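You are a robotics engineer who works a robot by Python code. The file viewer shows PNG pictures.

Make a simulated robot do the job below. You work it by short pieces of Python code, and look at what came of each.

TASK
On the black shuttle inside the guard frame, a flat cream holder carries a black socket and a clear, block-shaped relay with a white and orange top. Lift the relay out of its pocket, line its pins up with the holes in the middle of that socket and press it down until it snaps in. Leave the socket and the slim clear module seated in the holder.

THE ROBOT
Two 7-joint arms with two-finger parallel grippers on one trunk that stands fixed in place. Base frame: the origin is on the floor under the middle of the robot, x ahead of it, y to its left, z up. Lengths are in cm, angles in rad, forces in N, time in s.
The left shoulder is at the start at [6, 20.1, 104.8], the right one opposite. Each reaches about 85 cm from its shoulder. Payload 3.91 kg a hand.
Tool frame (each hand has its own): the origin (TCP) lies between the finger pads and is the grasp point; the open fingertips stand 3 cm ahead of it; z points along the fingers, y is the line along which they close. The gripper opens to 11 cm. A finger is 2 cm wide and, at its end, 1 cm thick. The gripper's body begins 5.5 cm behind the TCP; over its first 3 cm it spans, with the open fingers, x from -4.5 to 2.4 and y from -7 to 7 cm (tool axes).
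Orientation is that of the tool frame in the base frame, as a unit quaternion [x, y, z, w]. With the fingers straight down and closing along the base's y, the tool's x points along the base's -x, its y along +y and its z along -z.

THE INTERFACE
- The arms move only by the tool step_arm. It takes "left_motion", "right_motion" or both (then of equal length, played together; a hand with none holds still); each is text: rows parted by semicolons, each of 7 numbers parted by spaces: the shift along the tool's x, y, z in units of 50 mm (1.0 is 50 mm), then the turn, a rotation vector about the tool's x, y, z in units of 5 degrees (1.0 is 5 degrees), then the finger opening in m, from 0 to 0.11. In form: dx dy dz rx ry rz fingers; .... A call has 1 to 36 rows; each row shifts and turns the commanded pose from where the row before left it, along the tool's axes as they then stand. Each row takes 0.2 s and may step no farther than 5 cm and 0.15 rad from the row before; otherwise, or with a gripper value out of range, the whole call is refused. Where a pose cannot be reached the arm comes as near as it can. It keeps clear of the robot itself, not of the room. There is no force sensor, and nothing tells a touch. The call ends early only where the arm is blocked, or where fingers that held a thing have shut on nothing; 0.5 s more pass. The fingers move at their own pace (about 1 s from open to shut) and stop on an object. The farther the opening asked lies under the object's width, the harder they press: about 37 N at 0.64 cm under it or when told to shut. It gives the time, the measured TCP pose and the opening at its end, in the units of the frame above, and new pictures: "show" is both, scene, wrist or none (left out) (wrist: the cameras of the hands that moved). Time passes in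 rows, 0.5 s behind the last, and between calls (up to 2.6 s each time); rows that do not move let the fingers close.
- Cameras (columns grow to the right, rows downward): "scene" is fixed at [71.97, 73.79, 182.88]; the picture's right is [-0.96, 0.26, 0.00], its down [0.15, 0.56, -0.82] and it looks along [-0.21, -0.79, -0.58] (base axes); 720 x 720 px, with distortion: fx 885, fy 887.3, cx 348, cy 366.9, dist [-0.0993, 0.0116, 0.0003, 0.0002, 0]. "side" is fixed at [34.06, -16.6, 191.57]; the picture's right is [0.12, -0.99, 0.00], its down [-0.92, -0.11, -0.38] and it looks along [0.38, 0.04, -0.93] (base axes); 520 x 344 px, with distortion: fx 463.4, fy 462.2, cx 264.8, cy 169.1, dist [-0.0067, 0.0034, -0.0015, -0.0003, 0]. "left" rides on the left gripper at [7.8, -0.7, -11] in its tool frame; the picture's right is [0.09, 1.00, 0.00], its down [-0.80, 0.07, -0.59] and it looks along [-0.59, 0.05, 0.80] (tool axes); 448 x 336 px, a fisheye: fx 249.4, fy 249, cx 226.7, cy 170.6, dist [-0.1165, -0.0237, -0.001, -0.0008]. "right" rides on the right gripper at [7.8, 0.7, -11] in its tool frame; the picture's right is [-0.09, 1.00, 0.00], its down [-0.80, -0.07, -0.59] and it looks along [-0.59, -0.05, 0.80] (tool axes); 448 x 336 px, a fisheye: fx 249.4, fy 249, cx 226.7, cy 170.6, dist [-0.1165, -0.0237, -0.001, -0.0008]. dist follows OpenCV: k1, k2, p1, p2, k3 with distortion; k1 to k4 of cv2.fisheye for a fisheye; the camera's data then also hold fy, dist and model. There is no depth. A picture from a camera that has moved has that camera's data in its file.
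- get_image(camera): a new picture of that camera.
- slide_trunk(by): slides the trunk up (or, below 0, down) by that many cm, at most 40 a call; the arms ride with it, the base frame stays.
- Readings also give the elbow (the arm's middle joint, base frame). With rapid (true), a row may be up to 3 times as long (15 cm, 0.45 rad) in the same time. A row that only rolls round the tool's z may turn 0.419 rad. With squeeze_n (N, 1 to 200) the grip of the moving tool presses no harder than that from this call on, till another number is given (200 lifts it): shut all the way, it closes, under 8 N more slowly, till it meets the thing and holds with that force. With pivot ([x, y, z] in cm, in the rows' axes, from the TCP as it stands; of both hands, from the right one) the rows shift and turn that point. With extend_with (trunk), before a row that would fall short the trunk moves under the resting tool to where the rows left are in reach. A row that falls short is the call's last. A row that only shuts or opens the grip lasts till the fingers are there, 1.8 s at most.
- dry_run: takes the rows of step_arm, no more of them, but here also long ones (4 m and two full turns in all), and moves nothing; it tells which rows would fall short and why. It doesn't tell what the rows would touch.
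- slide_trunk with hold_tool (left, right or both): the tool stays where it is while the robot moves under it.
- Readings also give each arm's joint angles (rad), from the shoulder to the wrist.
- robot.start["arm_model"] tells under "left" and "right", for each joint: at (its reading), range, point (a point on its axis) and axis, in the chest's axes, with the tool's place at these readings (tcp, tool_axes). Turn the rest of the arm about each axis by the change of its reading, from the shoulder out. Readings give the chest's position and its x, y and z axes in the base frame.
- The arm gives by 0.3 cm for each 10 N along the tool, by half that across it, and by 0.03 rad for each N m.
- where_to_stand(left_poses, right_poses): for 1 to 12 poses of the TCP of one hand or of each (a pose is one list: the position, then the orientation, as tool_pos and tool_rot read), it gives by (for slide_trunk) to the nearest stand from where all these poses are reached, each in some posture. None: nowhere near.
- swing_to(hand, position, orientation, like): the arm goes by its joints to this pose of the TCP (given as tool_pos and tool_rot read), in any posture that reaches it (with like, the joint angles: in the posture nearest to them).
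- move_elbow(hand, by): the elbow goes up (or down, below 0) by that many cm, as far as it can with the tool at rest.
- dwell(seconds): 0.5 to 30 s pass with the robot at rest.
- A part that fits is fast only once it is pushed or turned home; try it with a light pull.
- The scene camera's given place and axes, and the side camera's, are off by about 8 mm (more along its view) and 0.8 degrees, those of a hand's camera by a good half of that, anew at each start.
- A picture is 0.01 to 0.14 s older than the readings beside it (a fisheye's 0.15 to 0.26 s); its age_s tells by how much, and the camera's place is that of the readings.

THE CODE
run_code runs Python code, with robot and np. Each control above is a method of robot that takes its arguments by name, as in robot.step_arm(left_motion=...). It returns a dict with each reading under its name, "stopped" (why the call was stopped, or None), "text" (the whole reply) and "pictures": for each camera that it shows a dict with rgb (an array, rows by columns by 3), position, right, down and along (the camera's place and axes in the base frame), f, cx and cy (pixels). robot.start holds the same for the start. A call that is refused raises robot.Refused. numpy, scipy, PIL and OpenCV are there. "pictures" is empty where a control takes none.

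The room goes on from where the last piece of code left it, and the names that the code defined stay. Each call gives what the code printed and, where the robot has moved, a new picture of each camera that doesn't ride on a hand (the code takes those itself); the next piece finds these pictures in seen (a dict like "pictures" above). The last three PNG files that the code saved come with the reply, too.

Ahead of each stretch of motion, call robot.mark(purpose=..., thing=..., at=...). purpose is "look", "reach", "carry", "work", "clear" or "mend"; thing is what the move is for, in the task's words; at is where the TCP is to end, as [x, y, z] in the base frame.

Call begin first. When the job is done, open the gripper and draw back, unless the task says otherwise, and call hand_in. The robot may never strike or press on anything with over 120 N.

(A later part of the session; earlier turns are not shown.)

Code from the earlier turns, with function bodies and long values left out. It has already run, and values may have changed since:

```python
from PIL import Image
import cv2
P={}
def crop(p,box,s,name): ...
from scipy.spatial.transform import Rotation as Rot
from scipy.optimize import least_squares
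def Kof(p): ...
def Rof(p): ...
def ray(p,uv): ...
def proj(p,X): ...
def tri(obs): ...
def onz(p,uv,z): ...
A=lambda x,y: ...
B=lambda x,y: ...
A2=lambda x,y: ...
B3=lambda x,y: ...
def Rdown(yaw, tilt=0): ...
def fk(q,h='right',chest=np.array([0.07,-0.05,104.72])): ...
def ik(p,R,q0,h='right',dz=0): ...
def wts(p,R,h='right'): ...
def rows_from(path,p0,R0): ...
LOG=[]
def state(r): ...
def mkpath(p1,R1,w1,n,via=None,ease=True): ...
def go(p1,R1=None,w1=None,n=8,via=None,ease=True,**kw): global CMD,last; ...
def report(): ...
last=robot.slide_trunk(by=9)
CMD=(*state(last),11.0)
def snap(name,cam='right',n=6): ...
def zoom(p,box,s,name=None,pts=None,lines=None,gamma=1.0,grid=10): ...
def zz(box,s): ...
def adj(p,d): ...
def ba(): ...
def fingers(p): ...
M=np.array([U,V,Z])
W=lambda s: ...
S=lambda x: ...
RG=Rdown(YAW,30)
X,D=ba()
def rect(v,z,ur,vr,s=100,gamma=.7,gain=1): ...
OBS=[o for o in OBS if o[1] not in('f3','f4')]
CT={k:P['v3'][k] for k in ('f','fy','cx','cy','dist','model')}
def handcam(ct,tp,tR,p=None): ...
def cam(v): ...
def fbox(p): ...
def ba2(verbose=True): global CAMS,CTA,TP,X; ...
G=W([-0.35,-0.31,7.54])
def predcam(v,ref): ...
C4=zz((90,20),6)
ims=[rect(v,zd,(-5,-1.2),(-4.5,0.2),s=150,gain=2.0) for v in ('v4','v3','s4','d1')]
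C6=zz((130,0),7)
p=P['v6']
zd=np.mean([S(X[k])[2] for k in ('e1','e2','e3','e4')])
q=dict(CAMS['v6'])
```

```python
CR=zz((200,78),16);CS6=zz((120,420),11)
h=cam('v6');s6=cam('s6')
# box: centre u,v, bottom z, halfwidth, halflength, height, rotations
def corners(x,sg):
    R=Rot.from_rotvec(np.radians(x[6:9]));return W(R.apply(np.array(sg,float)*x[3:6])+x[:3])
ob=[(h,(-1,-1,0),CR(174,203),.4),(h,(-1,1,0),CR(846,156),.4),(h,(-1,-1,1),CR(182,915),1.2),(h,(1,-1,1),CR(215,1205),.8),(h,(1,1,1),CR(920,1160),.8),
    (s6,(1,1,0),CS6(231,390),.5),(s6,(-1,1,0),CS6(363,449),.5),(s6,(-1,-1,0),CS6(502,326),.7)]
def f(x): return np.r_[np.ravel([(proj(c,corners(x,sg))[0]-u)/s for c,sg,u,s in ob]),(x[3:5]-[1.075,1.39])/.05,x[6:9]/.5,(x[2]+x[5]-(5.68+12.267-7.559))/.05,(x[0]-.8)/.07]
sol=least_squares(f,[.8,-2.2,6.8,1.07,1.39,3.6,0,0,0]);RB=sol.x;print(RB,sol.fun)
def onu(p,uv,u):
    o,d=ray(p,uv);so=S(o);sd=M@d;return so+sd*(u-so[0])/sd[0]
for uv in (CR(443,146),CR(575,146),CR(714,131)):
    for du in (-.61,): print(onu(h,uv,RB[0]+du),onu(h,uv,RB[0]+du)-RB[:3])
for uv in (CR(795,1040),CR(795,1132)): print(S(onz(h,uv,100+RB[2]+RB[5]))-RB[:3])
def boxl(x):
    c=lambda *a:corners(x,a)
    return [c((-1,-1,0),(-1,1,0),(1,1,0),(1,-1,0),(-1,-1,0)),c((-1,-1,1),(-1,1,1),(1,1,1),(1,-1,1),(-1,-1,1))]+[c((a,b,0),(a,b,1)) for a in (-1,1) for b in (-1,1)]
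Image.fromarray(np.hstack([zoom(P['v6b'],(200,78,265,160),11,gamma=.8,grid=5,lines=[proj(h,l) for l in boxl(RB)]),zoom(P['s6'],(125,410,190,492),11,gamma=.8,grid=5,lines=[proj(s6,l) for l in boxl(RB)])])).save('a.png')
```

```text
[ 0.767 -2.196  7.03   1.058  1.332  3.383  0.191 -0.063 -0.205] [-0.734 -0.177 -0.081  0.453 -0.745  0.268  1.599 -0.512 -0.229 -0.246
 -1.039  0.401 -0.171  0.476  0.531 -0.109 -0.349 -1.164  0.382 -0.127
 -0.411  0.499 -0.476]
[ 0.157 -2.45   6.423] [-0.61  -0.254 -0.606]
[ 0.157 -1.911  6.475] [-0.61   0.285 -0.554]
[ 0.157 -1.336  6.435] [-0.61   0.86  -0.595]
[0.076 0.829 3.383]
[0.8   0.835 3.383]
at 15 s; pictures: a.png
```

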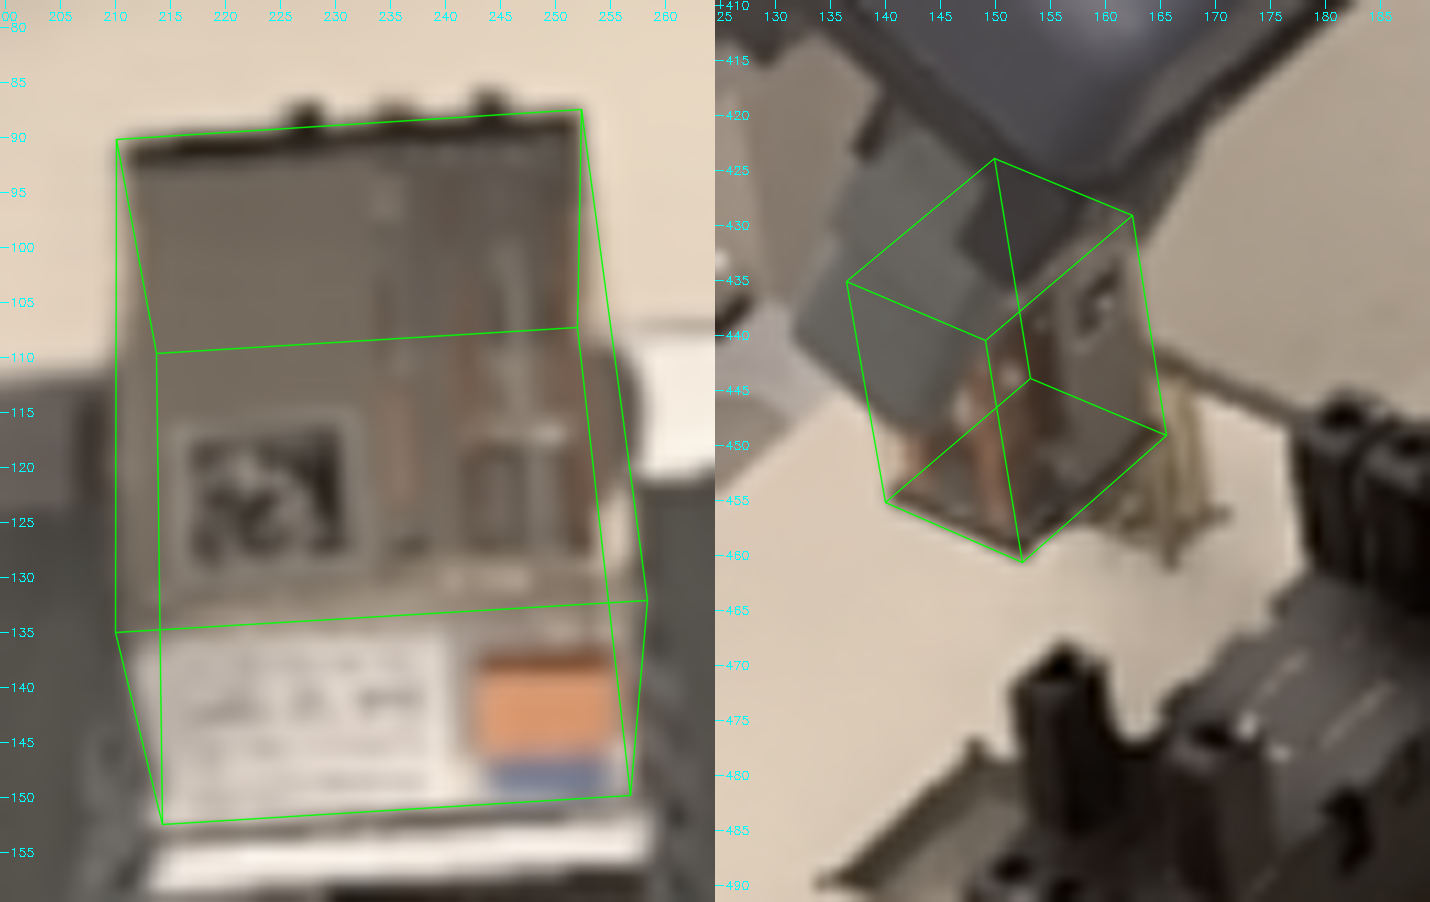

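```python
RREL=CAMS['v6']['tR'].inv();
def totool(pw): return CAMS['v6']['tR'].inv().apply(np.atleast_2d(pw)-CAMS['v6']['tp'])
BOXT=[totool(l) for l in boxl(RB)]
PINT=totool(W(RB[:3]+np.array([[-.61,-.254,-.6],[-.61,.3,-.6],[-.61,.86,-.6]])))
CENT=totool(W(RB[:3]))[0]
c=S(CMD[0]);T=W(c+[-3.87,-0.42,-1.1])
robot.mark(purpose='carry',thing='relay',at=[float(x) for x in T])
go(T,RG,0.0,n=10,via=[W(c+[-2.3,-0.17,-0.1])])
snap('v7',n=10);snap('s7','scene')
CAMS['v7']=predcam('v7','v6')
zoom(P['v7'],(130,30,320,180),7,'b.png',gamma=.7,pts=proj(cam('v7'),np.array([X[k] for k in X])))
zoom(P['s7'],(130,430,220,520),11,'c.png',gamma=.7)
```

```text
t 16.9 pos [ 69.37 -15.14 111.06] err uvz [-0.152  0.047  0.16 ] rot err uvz deg [-0.067 -0.298 -0.13 ] w 2.58 stop None 
  elbow [33.43, -19.97, 133.3] q [-0.248, 0.993, 0.106, 0.853, -0.941, 1.253, 1.309] chest [0.19, 0.03, 113.81]
v7 noise 4.17 [ 61.31  -6.09 116.69] [ 61.31  -6.09 116.69]
s7 noise 0.66 [ 71.97  73.79 182.88] [ 71.97  73.79 182.88]
at 17 s; pictures: scene, side, b.png, c.png
```

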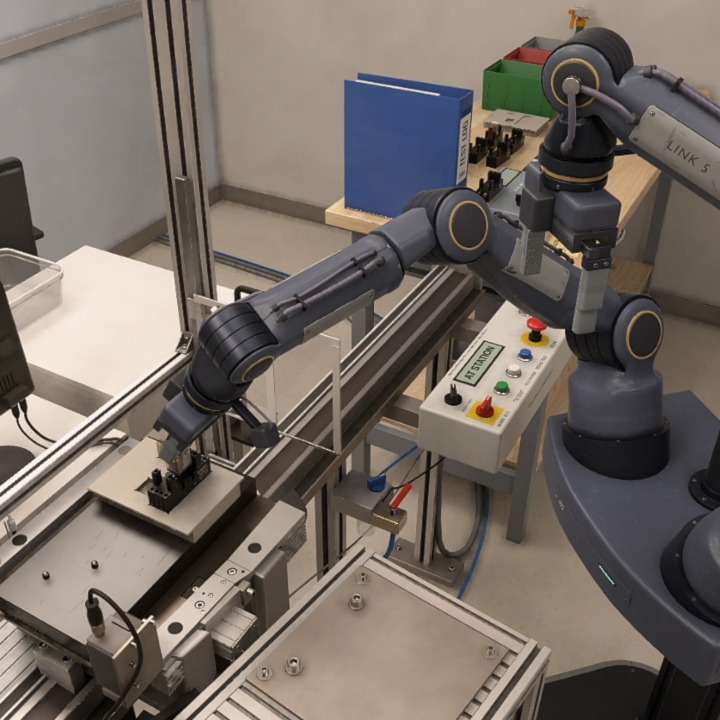

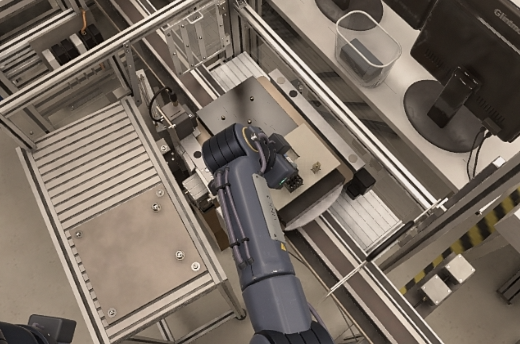

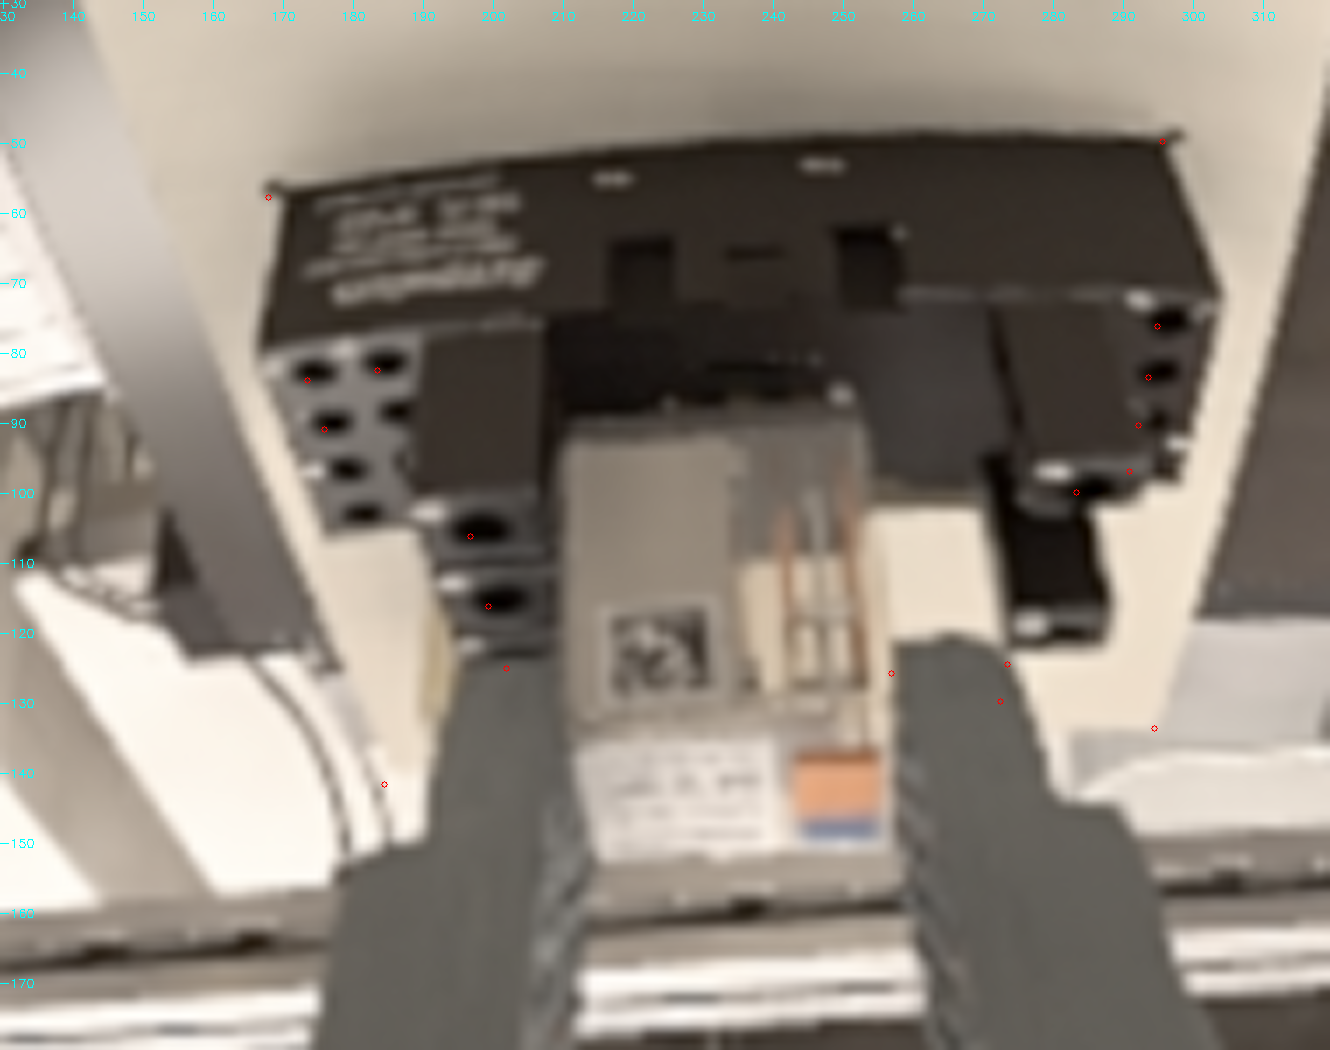

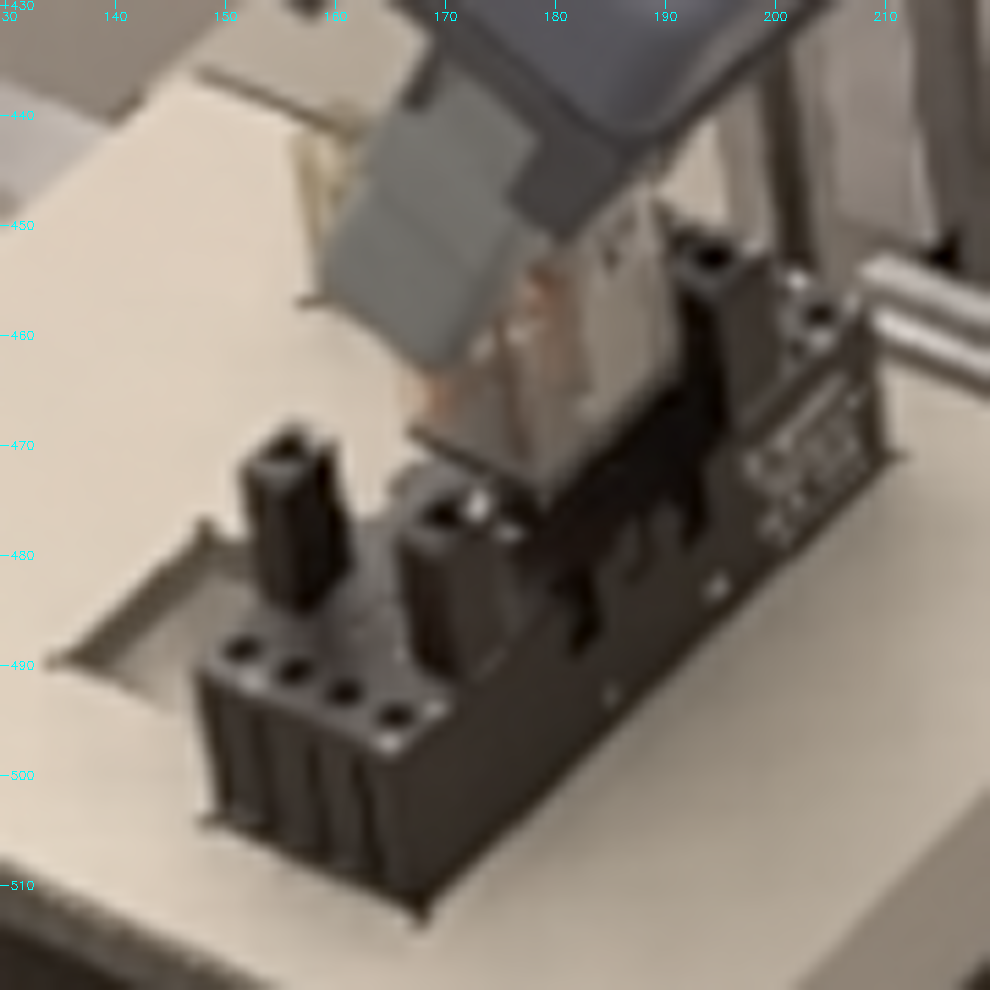

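```python
C7=zz((130,30),7)
F7={'sockc1':C7(1173,137),'sockc2':C7(274,190),'e1':C7(1166,320),'e2':C7(1157,371),'f1':C7(315,372),'f2':C7(332,423),'g1':C7(385,363),'t1':C7(482,528),'t2':C7(501,600),'tb':C7(1087,487)}
for k,a in F7.items(): OBS.append(('v7',k,a,.4 if k!='tb' else .8))
p=P['v7'];p['tp0']=p['tp'];p['tp']=(p['tp']+p['position']-p['tR'].apply(CT['position']))/2
ba2()
def relpos(h): return S(h['tR'].apply(CENT)+h['tp'])
h=cam('v7');E=np.mean([S(X[k]) for k in ('e1','e2','e3','e4')],0)
print('relay',relpos(h),'E',E,'v6 relay',relpos(cam('v6')))
TGT=E+[0,-2.69-1.718,0];print('target',TGT)
def slots():
    return [W(TGT+np.array([[s*.61,-.44,0],[s*.61,1.04,0]])) for s in (-1,1)]
def show(v,s,name='a.png',g=.55):
    h=cam(v);L=[h['tR'].apply(l)+h['tp'] for l in BOXT]+slots()
    a=np.hstack([zoom(P[v],(195,65,275,160),8,gamma=g),zoom(P[s],(150,435,214,511),10,gamma=g)])
    b=np.hstack([zoom(P[v],(195,65,275,160),8,gamma=g,lines=[proj(h,l) for l in L],pts=proj(h,h['tR'].apply(PINT)+h['tp'])),zoom(P[s],(150,435,214,511),10,gamma=g,lines=[proj(cam(s),l) for l in L])])
    Image.fromarray(np.vstack([a,b])).save(name)
show('v7','s7')
q=dict(P['v7']);q['avg']=q['avg']*4;zoom(q,(200,66,265,100),18,'b.png',gamma=.8,grid=5)
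```

```text
38.371058901108995 
 [[ 0.029 -0.006  0.445  0.278  0.093  0.157]
 [ 0.361 -0.719 -0.994 -0.193 -0.347 -0.433]
 [-0.543  0.012  0.739 -0.392  0.189 -0.391]] 
 [ 0.95   0.102  2.991  2.142 -6.332  4.759  2.61 ] 
 [[ 0.018  0.028  0.032 -0.03  -0.085 -0.023]
 [ 0.012  0.045 -0.05  -0.012 -0.045 -0.04 ]
 [-0.04   0.    -0.016  0.01   0.024  0.008]
 [-0.122 -0.017  0.023  0.027  0.036 -0.034]
 [ 0.069 -0.002 -0.076  0.039 -0.049  0.036]
 [ 0.032 -0.046  0.078  0.003 -0.042  0.017]] [ 0.35   0.944  0.228 -0.392  0.125  2.147  1.29 ]
ball [-0.801 12.434  0.347]
ball2 [-4.937 16.776  0.413]
ball3 [ 3.239 16.904  0.306]
blue [1.541 0.5   5.63 ]
dot1 [-15.159  -1.533  -1.827]
dot2 [-14.313  13.83   -1.823]
e1 [-4.249  1.715  4.966]
e2 [-3.486  1.719  4.964]
e3 [-2.722  1.72   4.963]
e4 [-1.953  1.719  4.963]
f1 [-4.242 -6.424  4.964]
f2 [-3.477 -6.427  4.962]
g1 [-4.241 -5.727  4.962]
h1 [7.699 4.035 2.419]
h2 [-9.175  3.991  2.419]
h3 [-9.095 -8.373  2.424]
h4 [ 7.893 -8.391  2.437]
orange [0.718 0.505 5.649]
sockc1 [-4.701  2.343  2.432]
sockc2 [-4.691 -7.049  2.418]
t1 [-4.15  -4.76   7.109]
t2 [-3.072 -4.773  7.109]
t3 [-2.026 -4.768  7.108]
tb [-4.245  0.495  7.098]
white [ 0.763 -0.838  5.669]
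v1 tcp [-11.911  -0.292  17.006] cmd [-11.926  -0.376  16.928] rot vs cmd [-0.285 -0.16   0.26 ]
v2 tcp [-4.76  -0.472 12.853] cmd [-4.7   -0.5   12.678] rot vs cmd [ 0.168 -0.173  0.002]
v3 tcp [-1.489 -0.005 10.044] cmd [-1.4   0.06  9.8 ] rot vs cmd [-0.077 -0.274 -0.122]
v4 tcp [-0.336 -0.332  7.542] cmd [-0.28 -0.25  7.29] rot vs cmd [-0.073 -0.254 -0.164]
v6 tcp [-0.322 -2.2   12.249] cmd [-0.28 -2.3  12.  ] rot vs cmd [ 0.044 -0.133 -0.036]
v7 tcp [-4.155 -2.711 11.172] cmd [-4.15 -2.72 10.9 ] rot vs cmd [-0.035 -0.325 -0.113]
relay [-3.061 -2.716  5.938] E [-3.103  1.718  4.964] v6 relay [ 0.754 -2.196  7.012]
target [-3.103 -2.69   4.964]
at 17 s; pictures: a.png, b.png
```

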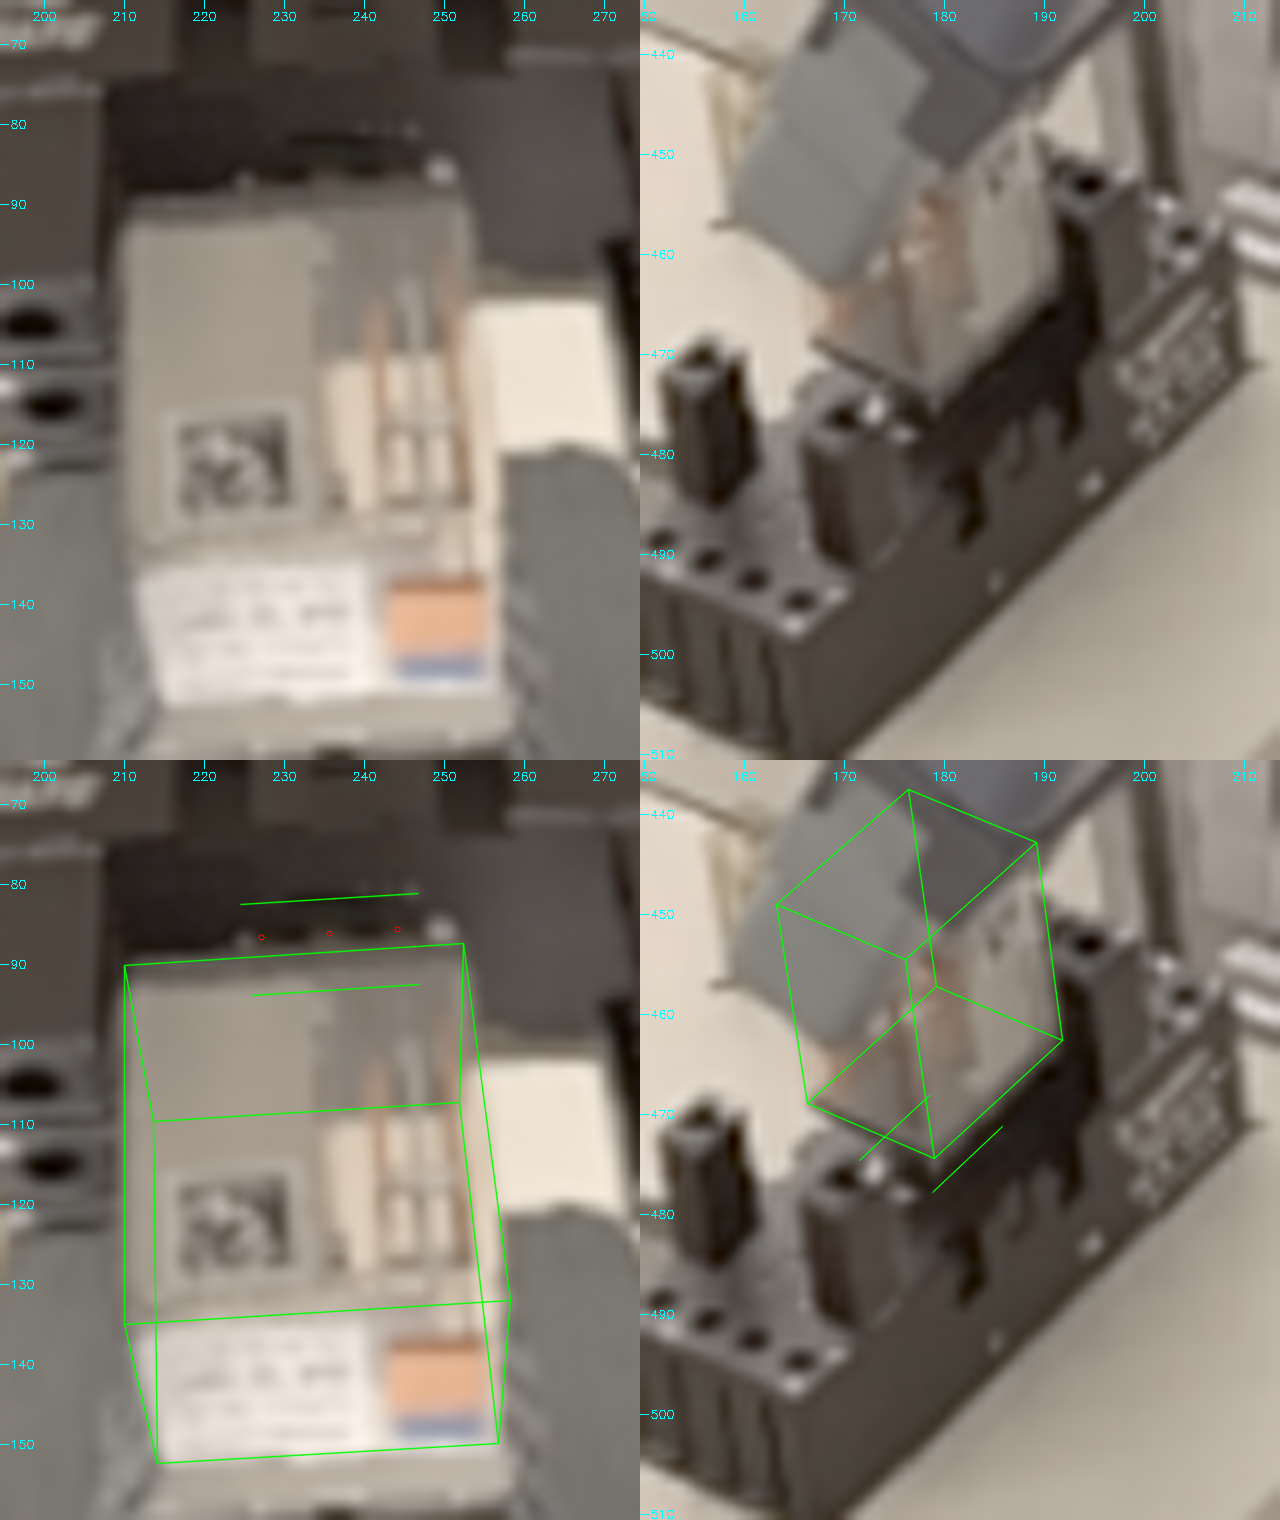

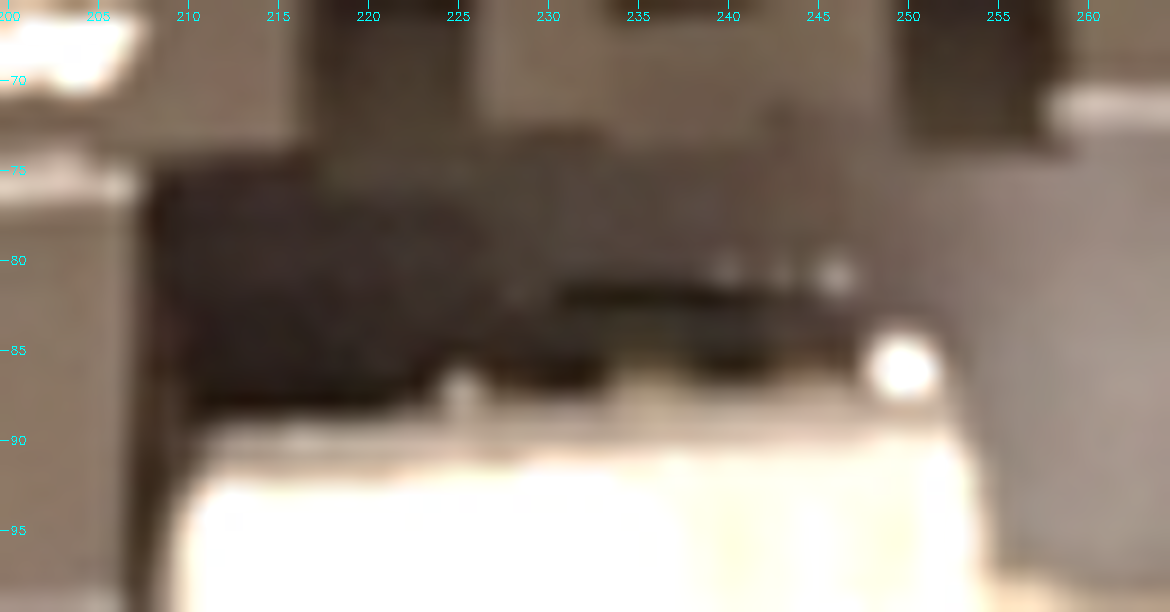

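```python
def gray(p): return np.sqrt(p['avg'].mean(2)).astype(np.float32)
def track(pa,ua,pb,ub,hw=5,hh=4):
    ga,gb=gray(pa),gray(pb);T=cv2.getRectSubPix(ga,(2*hw+1,2*hh+1),tuple(map(float,ua)));T=(T-T.mean())/T.std()
    def c(d):
        I=cv2.getRectSubPix(gb,(2*hw+1,2*hh+1),(float(ub[0]+d[0]),float(ub[1]+d[1])));return float(((I-I.mean())/(I.std()+1e-6)*T).mean())
    best=np.zeros(2)
    for st,n in ((.5,10),(.1,5),(.025,4)):
        best=max((best+np.array([i,j])*st for i in range(-n,n+1) for j in range(-n,n+1)),key=c)
    return np.array(ub)+best,c(best)
KEYS=['sockc1','sockc2','e1','e2','f1','f2','g1','t1','tb','h2','h3','ball','ball2','ball3']
def locate(v,ref='v7',keys=KEYS):
    h0=predcam(v,ref);Xs=np.array([X[k] for k in keys]);ua=proj(CAMS[ref],Xs)
    hm=handcam(CTA,(h0['tp']+P[v]['tp'])/2,h0['tR'],P[v]);ub=proj(hm,Xs)
    m=[track(P[ref],a,P[v],b) for a,b in zip(ua,ub)];ok=np.array([x[1]>.88 for x in m]);uv=np.array([x[0] for x in m])
    mk=lambda x:handcam(CTA,h0['tp']+x[:3]@M,Rot.from_rotvec(np.radians(x[3:]@M))*h0['tR'],P[v])
    s=least_squares(lambda x:np.r_[((proj(mk(x),Xs[ok])-uv[ok])/.25).ravel(),x[:3]/.5,x[3:]/.6],np.zeros(6),loss='soft_l1')
    CAMS[v]=mk(s.x)
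    print(v,'n',ok.sum(),'rms px',(np.sqrt(np.mean(s.fun[:-6]**2))*.25).round(2),'deflection',s.x,'relay-target',relpos(CAMS[v])-TGT)
    for nm,u,hw,hh in (('qr',(223.5,122.5),9,8),('orange',(249,143),7,8),('bottom',(218,91),9,4)):
        a,c=track(P['v7'],u,P[v],u,hw,hh);print('   in hand',nm,a-u,round(c,2))
c=S(CMD[0]);T=W(c+[-0.045,0.03,-0.7])
robot.mark(purpose='work',thing='relay',at=[float(x) for x in T])
go(T,RG,0.0,n=6)
snap('v8',n=8);snap('s8','scene',n=2);locate('v8');show('v8','s8')
```

```text
t 18.2 pos [ 69.32 -15.14 110.79] err uvz [-0.142 -0.019  0.59 ] rot err uvz deg [ 0.02  -0.142 -0.216] w 2.58 stop None 
  elbow [33.5, -19.71, 133.37] q [-0.248, 0.997, 0.103, 0.862, -0.942, 1.243, 1.318] chest [0.16, 0.05, 113.82]
v8 noise 3.52 [ 61.17  -6.13 116.25] [ 61.17  -6.13 116.25]
s8 noise 0.4 [ 71.97  73.79 182.88] [ 71.97  73.79 182.88]
v8 n 14 rms px 0.12 deflection [-0.119 -0.017  0.339  0.055  0.096 -0.056] relay-target [-0.131 -0.009  0.611]
   in hand qr [0. 0.] 1.0
   in hand orange [-0.125 -0.1  ] 0.92
   in hand bottom [-0.05  0.1 ] 0.99
at 18 s; pictures: scene, side, a.png
```

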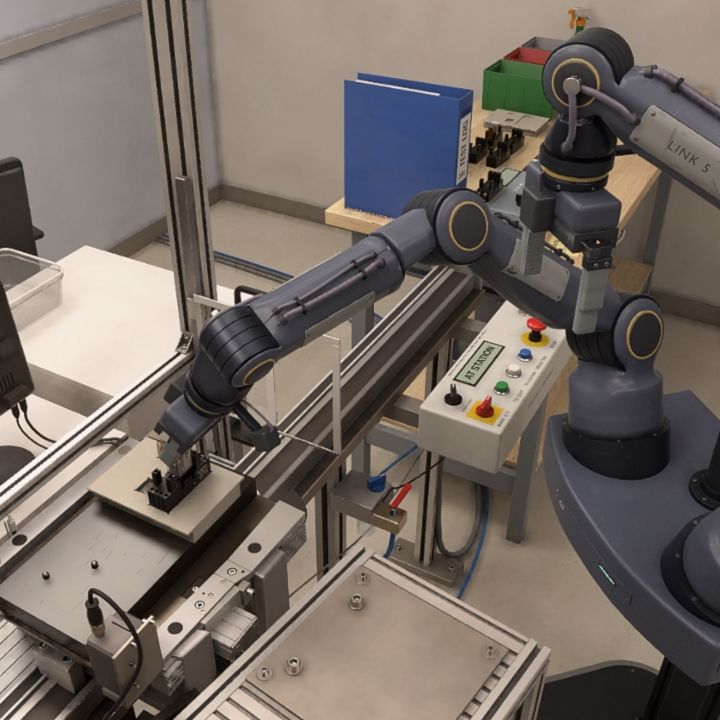

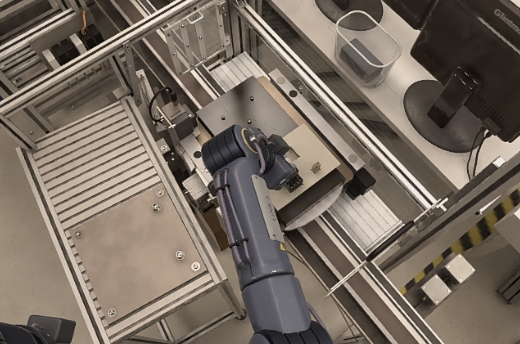

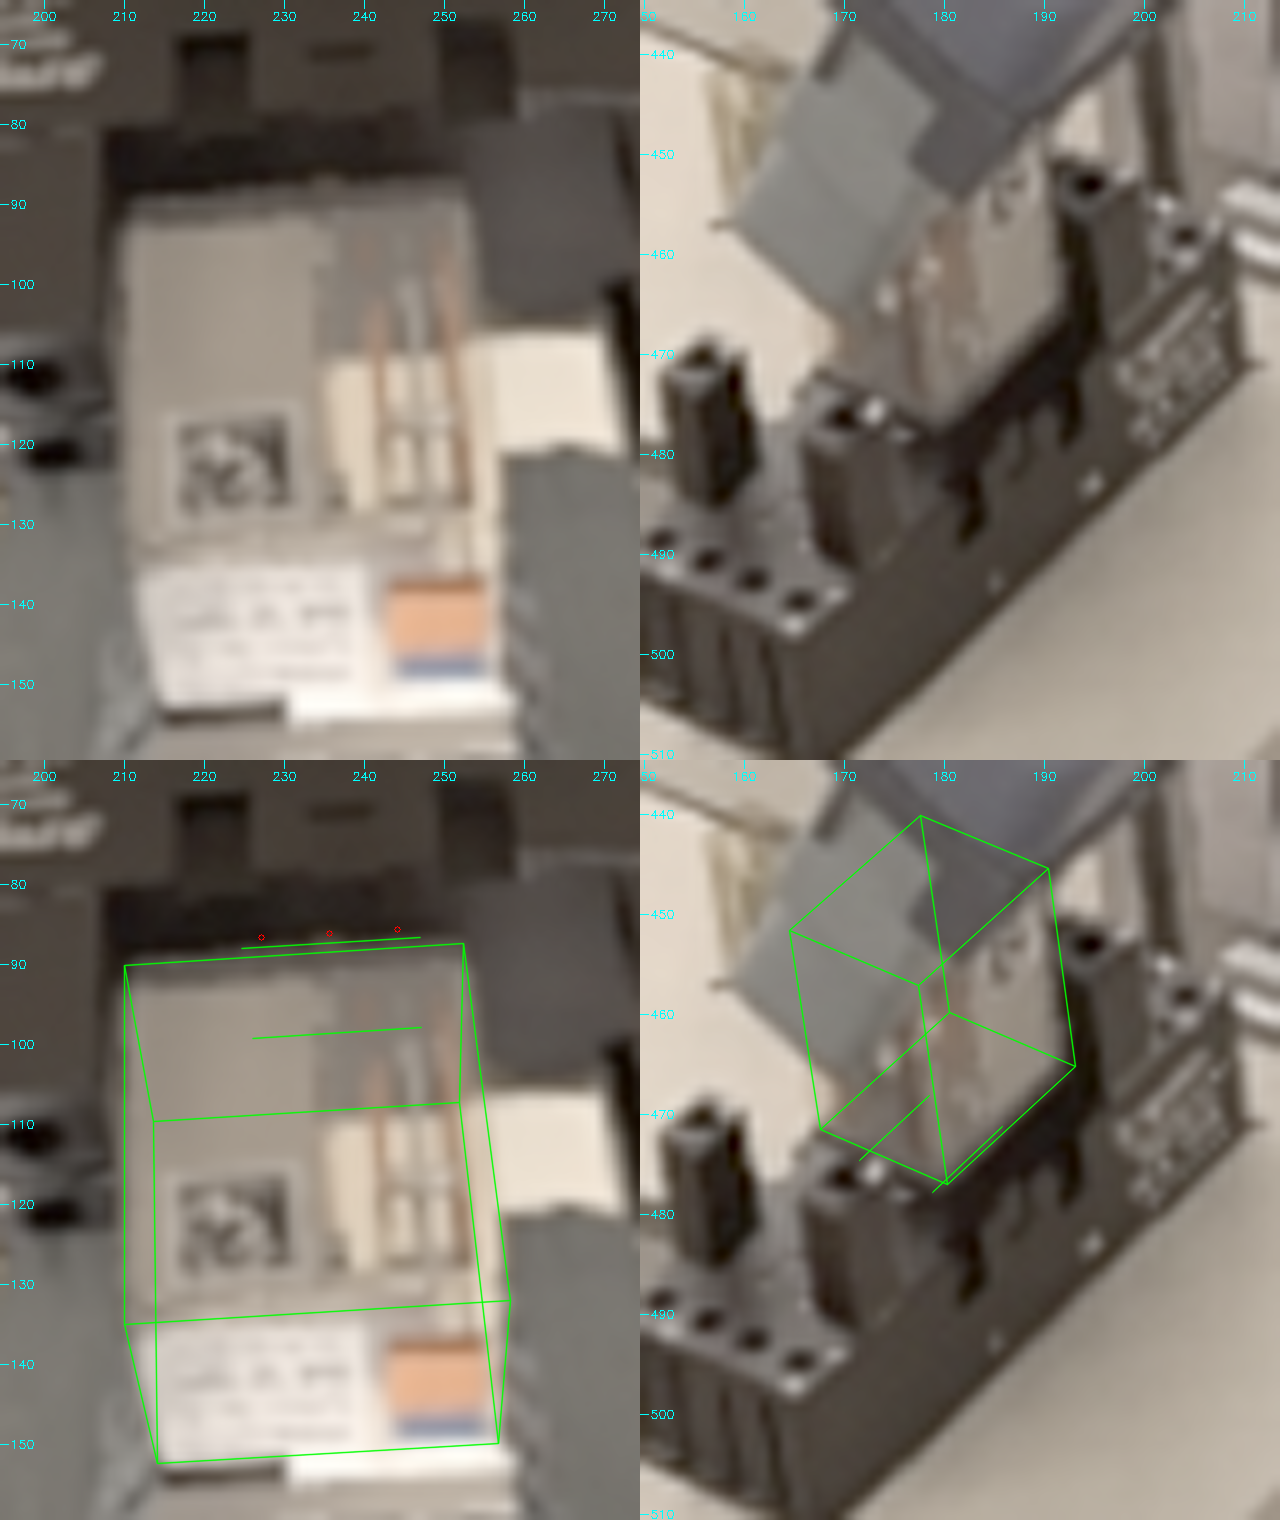

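```python
c=S(CMD[0]);T=W(c+[0.15,0.0,0.12])
robot.mark(purpose='work',thing='relay',at=[float(x) for x in T])
go(T,RG,0.0,n=4)
snap('v9',n=8);snap('s9','scene',n=2);locate('v9');show('v9','s9')
```

```text
t 19.1 pos [ 69.36 -15.15 110.79] err uvz [-0.257  0.003  0.47 ] rot err uvz deg [-0.067 -0.298 -0.13 ] w 2.58 stop None 
  elbow [33.73, -20.09, 133.34] q [-0.248, 1.0, 0.103, 0.853, -0.941, 1.248, 1.312] chest [0.13, -0.01, 113.77]
v9 noise 3.96 [ 61.31  -6.08 116.22] [ 61.31  -6.08 116.22]
s9 noise 0.4 [ 71.97  73.79 182.88] [ 71.97  73.79 182.88]
v9 n 14 rms px 0.15 deflection [-0.25  -0.009  0.212 -0.01   0.119 -0.121] relay-target [-0.114 -0.008  0.604]
   in hand qr [0. 0.] 1.0
   in hand orange [-0.2   -0.075] 0.91
   in hand bottom [-0.1    0.075] 0.99
at 19 s; pictures: scene, side, a.png
```

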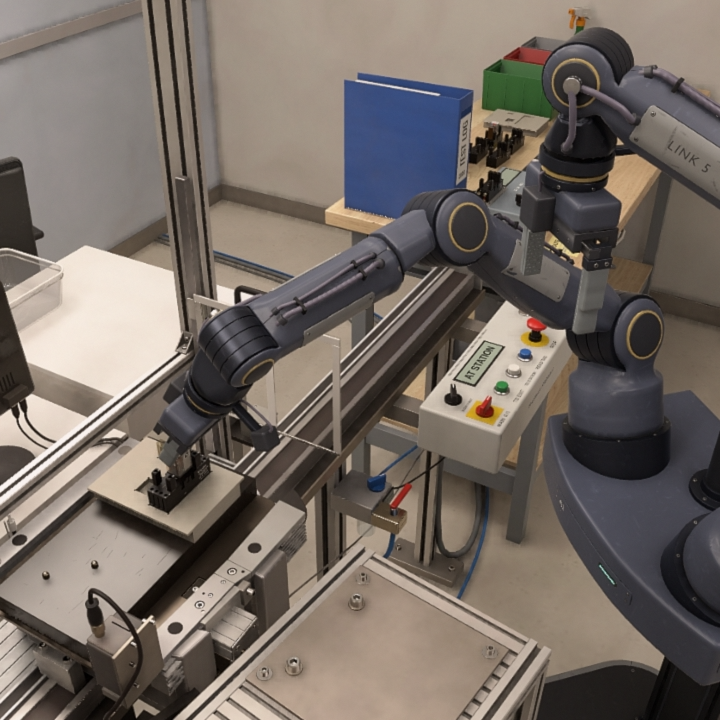

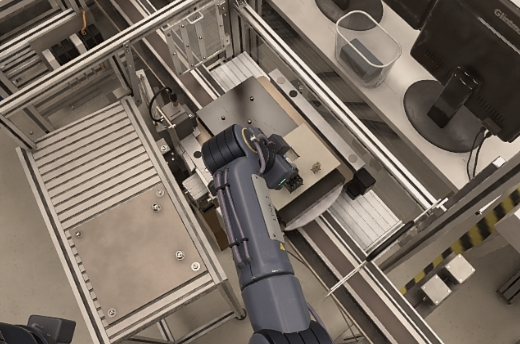

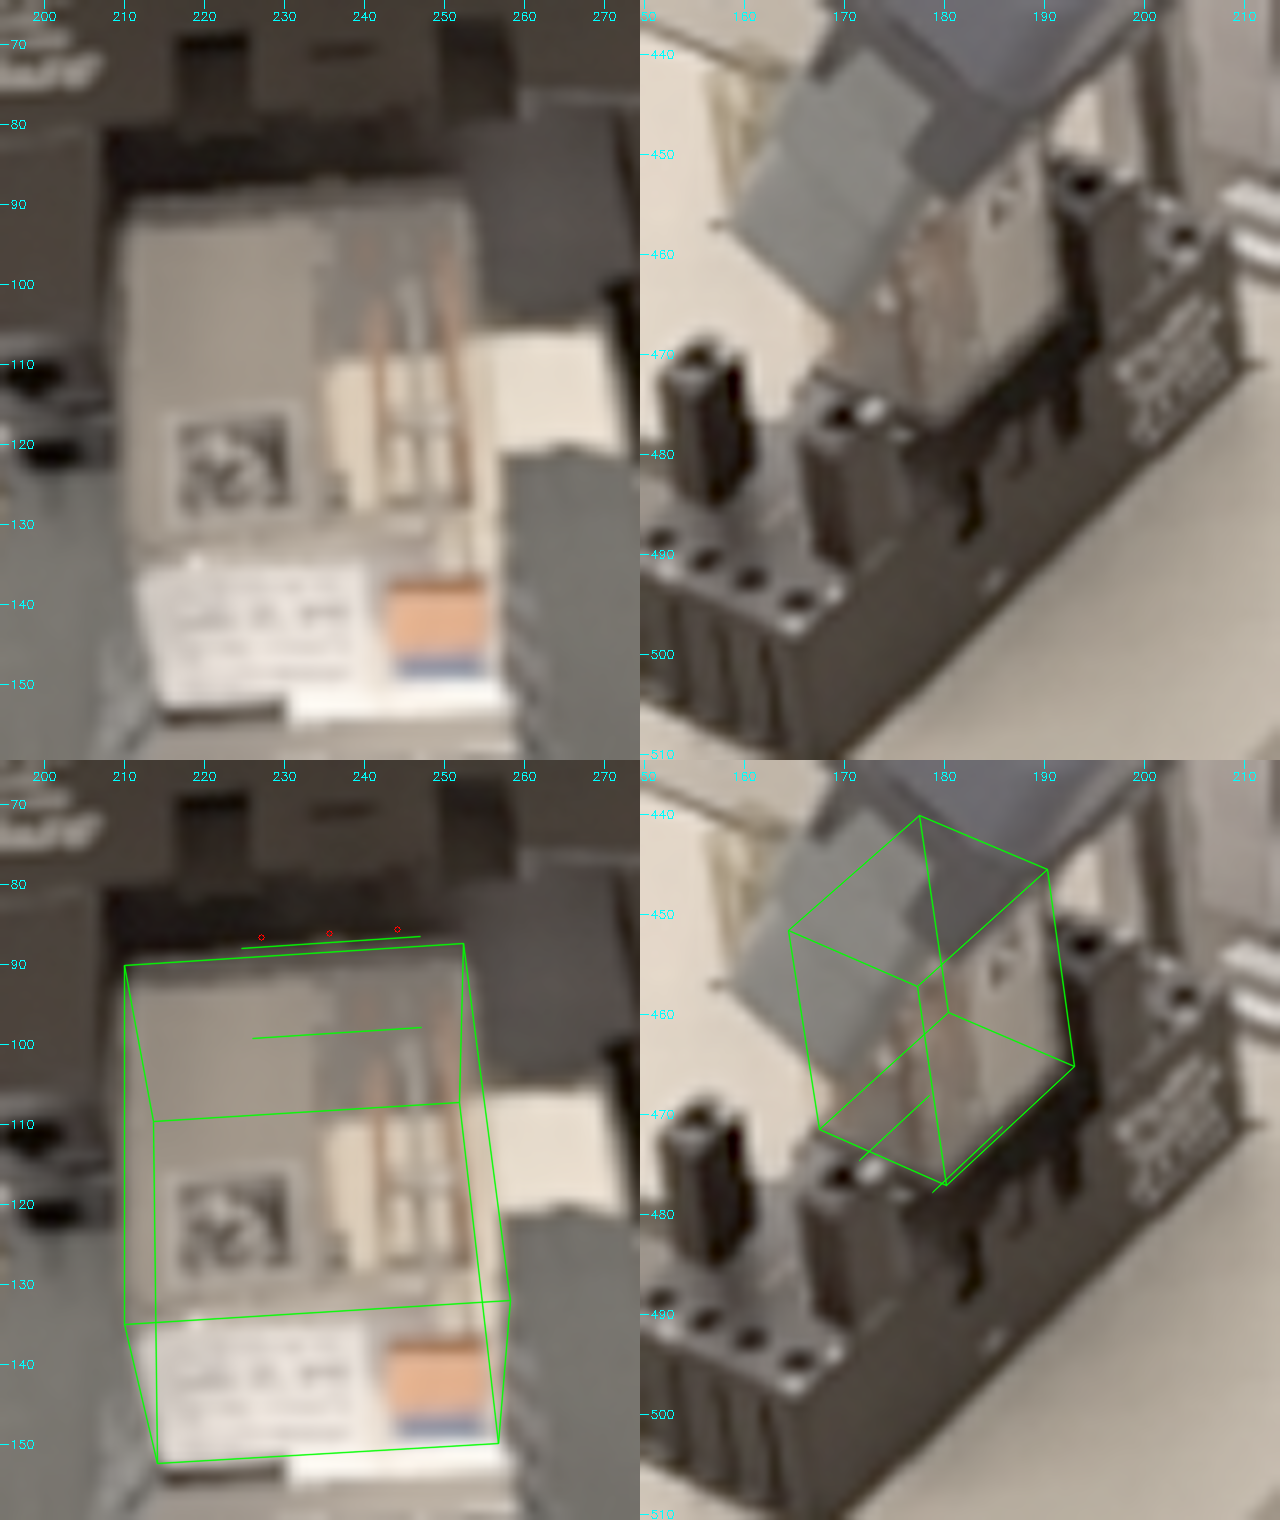

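```python
s=cam('s7');x0=W(TGT+[0,0,3]);J=np.array([proj(s,x0+d)[0]-proj(s,x0)[0] for d in M]).T;print(J)
for a,b in (('s7','s8'),('s8','s9'),('s7','s9')):
    for nm,u,hw in (('finger',(160,455),4),('bodycorner',(152,428),6),('camera',(266,436),12),('qr',(185,452),3),('tower',(156,474),6),('e',(160,492),7),('wrist',(232,385),14)):
        g=np.array([.5,2.3]) if (a=='s7' and nm not in('tower','e')) else np.zeros(2)
        q,c=track(P[a],u,P[b],u+g,hw,hw);print(a,b,nm,q-u,round(c,3))
    print('pred',J@(relpos(CAMS['v'+b[1]])-relpos(CAMS['v'+a[1]])))
for l in LOG[-4:]: print(l['right_joint angles'],S(fk(np.array(l['right_joint angles']),chest=np.array([.19,.03,113.8]))[0]))
ims=[]
for v in ('v7','v8','v9'):
    q=dict(P[v]);q['avg']=q['avg']*3.5;ims.append(zoom(q,(200,72,265,96),18,gamma=.8,grid=5))
Image.fromarray(np.vstack(ims)).save('b.png')
Image.fromarray(np.hstack([zoom(P[v],(155,445,200,495),12,gamma=.6) for v in ('s7','s8','s9')])).save('a.png')
```

```text
[[-6.05  -4.873 -0.891]
 [-2.524  4.422 -5.927]]
s7 s8 finger [-0.325  0.375] 0.942
s7 s8 bodycorner [0.825 2.65 ] 0.94
s7 s8 camera [-0.3    1.475] 0.774
s7 s8 qr [0.625 3.   ] 0.911
s7 s8 tower [0.025 0.   ] 0.999
s7 s8 e [0. 0.] 0.997
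s7 s8 wrist [1.15 3.35] 0.962
pred [1.285 2.664]
s8 s9 finger [-0.15   0.075] 0.988
s8 s9 bodycorner [-0.55   0.125] 0.996
s8 s9 camera [-0.55  0.  ] 0.983
s8 s9 qr [ 0.   -0.35] 0.958
s8 s9 tower [-0.2  -0.05] 0.996
s8 s9 e [-0.175 -0.05 ] 0.987
s8 s9 wrist [-0.825 -0.1  ] 0.984
pred [-0.104  0.003]
s7 s9 finger [-0.35  0.55] 0.931
s7 s9 bodycorner [0.325 2.7  ] 0.943
s7 s9 camera [-0.675  1.575] 0.816
s7 s9 qr [0.35 3.15] 0.884
s7 s9 tower [-0.175 -0.05 ] 0.995
s7 s9 e [-0.175 -0.05 ] 0.987
s7 s9 wrist [0.375 3.3  ] 0.955
pred [1.182 2.667]
[-0.209, 1.082, 0.126, 0.618, -0.929, 1.318, 1.164] [-0.516 -2.322 12.544]
[-0.248, 0.993, 0.106, 0.853, -0.941, 1.253, 1.309] [-4.371 -2.74  11.425]
[-0.248, 0.997, 0.103, 0.862, -0.942, 1.243, 1.318] [-4.474 -2.663 10.925]
[-0.248, 1.0, 0.103, 0.853, -0.941, 1.248, 1.312] [-4.38  -2.637 11.017]
at 19 s; pictures: b.png, a.png
```

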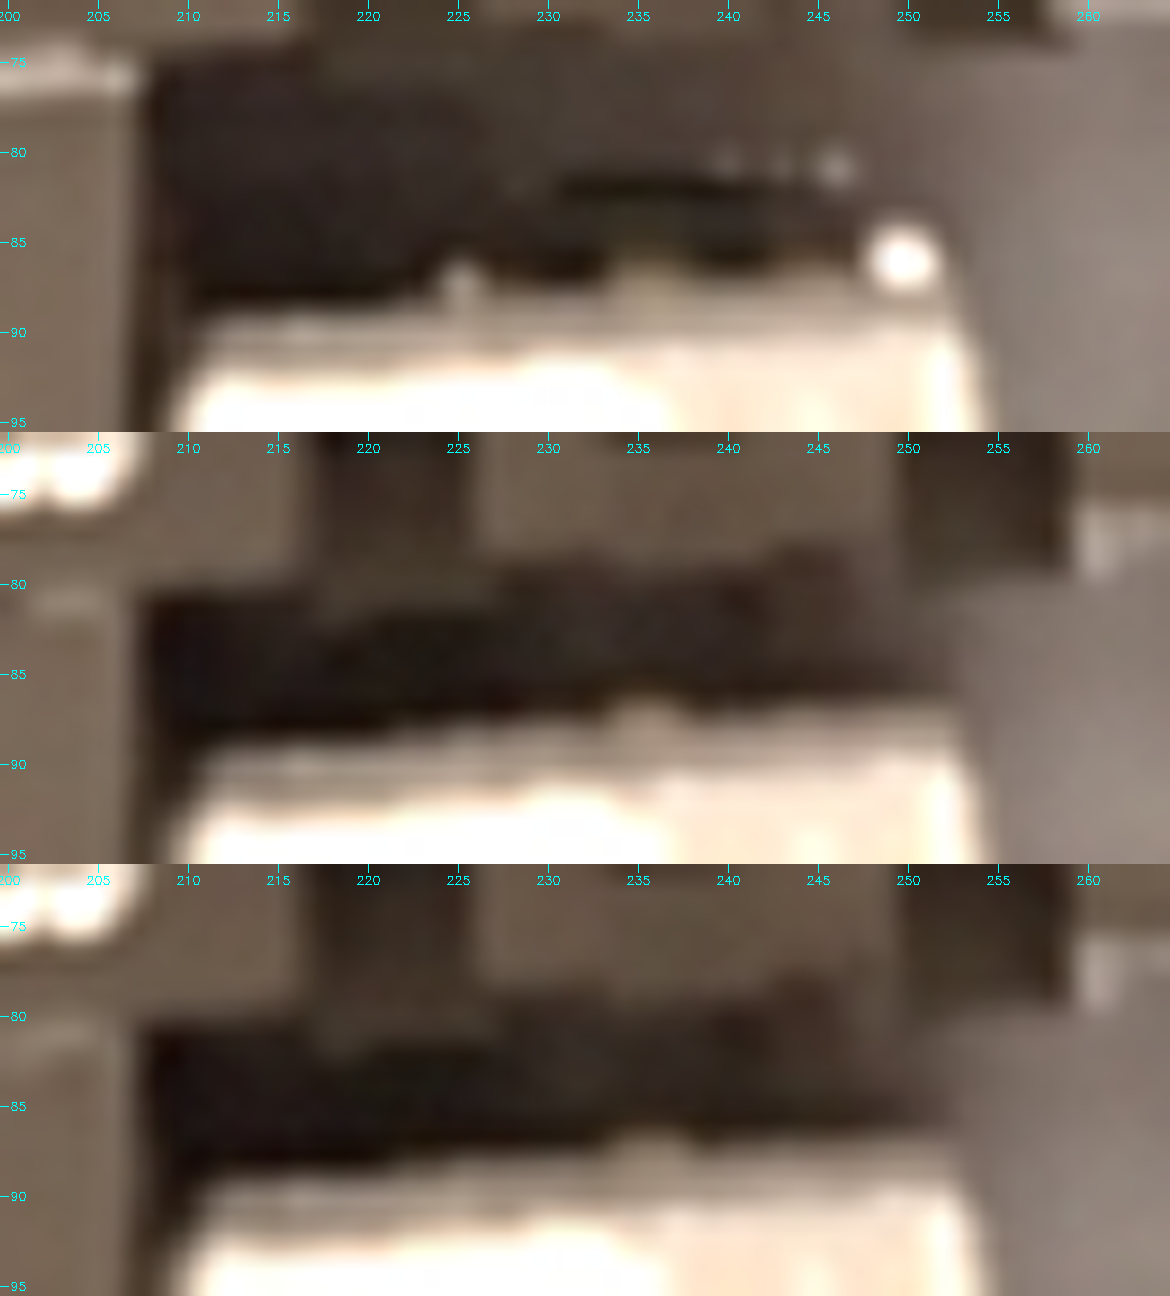

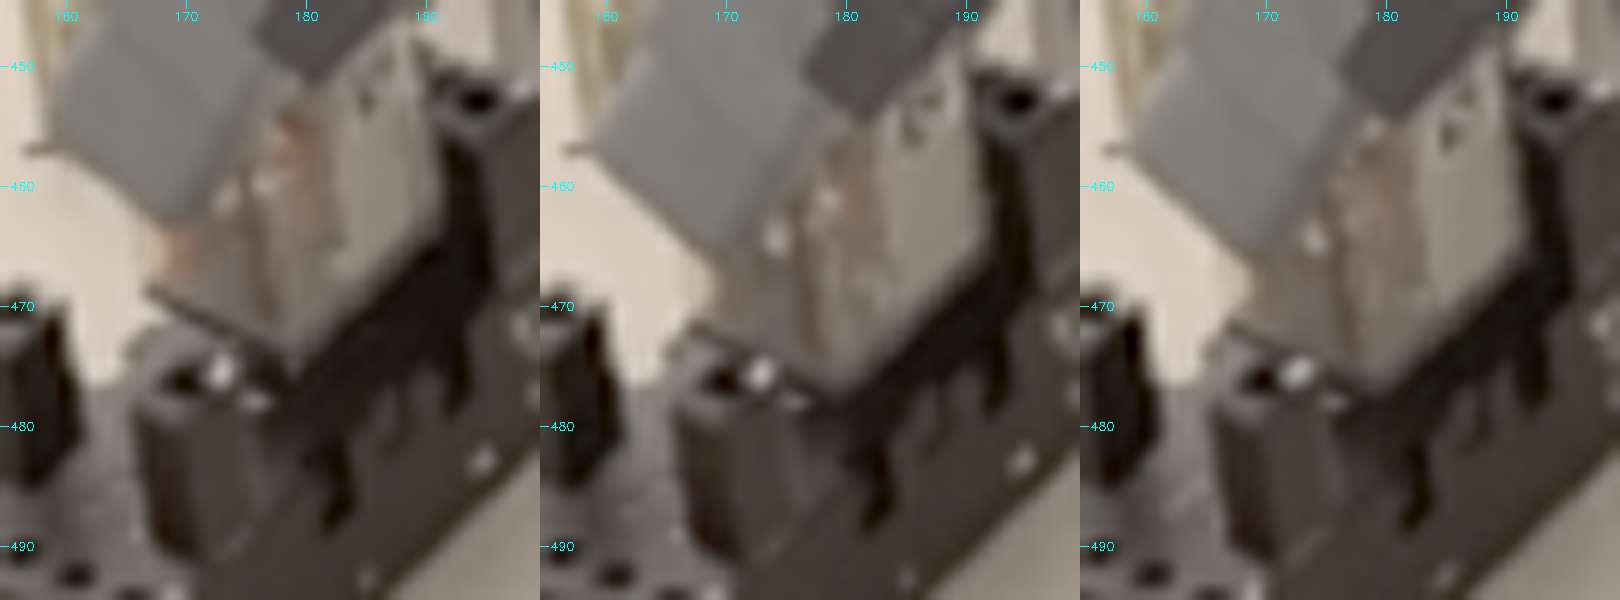

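```python
def strack(a,b,g):
    for nm,u,hw in (('bodycorner',(152,428),6),('jaw',(180,449),4),('qr',(185,452),3),('tower',(156,474),6),('e',(160,492),7)):
        gg=np.array(g) if nm not in('tower','e') else np.zeros(2)
        q,c=track(P[a],u,P[b],u+gg,hw,hw);print(a,b,nm,q-u,round(c,3),'du,dz',np.linalg.solve(J[:,[0,2]],q-u))
c=S(CMD[0]);T=W(c+[-0.03,0.0,-0.68])
robot.mark(purpose='work',thing='relay',at=[float(x) for x in T])
go(T,RG,0.0,n=6)
snap('va',n=8);snap('sa','scene',n=2);locate('va');show('va','sa');strack('s7','sa',J@(relpos(CAMS['va'])-relpos(CAMS['v7'])))
```

```text
t 20.4 pos [ 69.35 -15.16 110.55] err uvz [-0.227 -0.012  0.91 ] rot err uvz deg [ 0.135 -0.574  0.034] w 2.58 stop None 
  elbow [33.45, -19.74, 133.45] q [-0.248, 1.0, 0.099, 0.866, -0.946, 1.236, 1.325] chest [0.12, -0.01, 113.78]
va noise 3.32 [ 61.21  -6.06 116.02] [ 61.21  -6.06 116.02]
sa noise 0.4 [ 71.97  73.79 182.88] [ 71.97  73.79 182.88]
va n 14 rms px 0.16 deflection [-0.223 -0.028  0.689  0.158 -0.034 -0.126] relay-target [-0.104 -0.011  0.404]
   in hand qr [0. 0.] 1.0
   in hand orange [-0.2 -0.1] 0.91
   in hand bottom [-0.05   0.175] 0.99
s7 sa bodycorner [1.488 4.634] 0.882 du,dz [-0.14  -0.722]
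s7 sa jaw [0.838 5.059] 0.95 du,dz [-0.014 -0.848]
s7 sa qr [0.888 4.734] 0.88 du,dz [-0.031 -0.785]
s7 sa tower [-0.15  -0.075] 0.997 du,dz [0.024 0.002]
s7 sa e [-0.2  -0.05] 0.986 du,dz [ 0.034 -0.006]
at 20 s; pictures: scene, side, a.png
```

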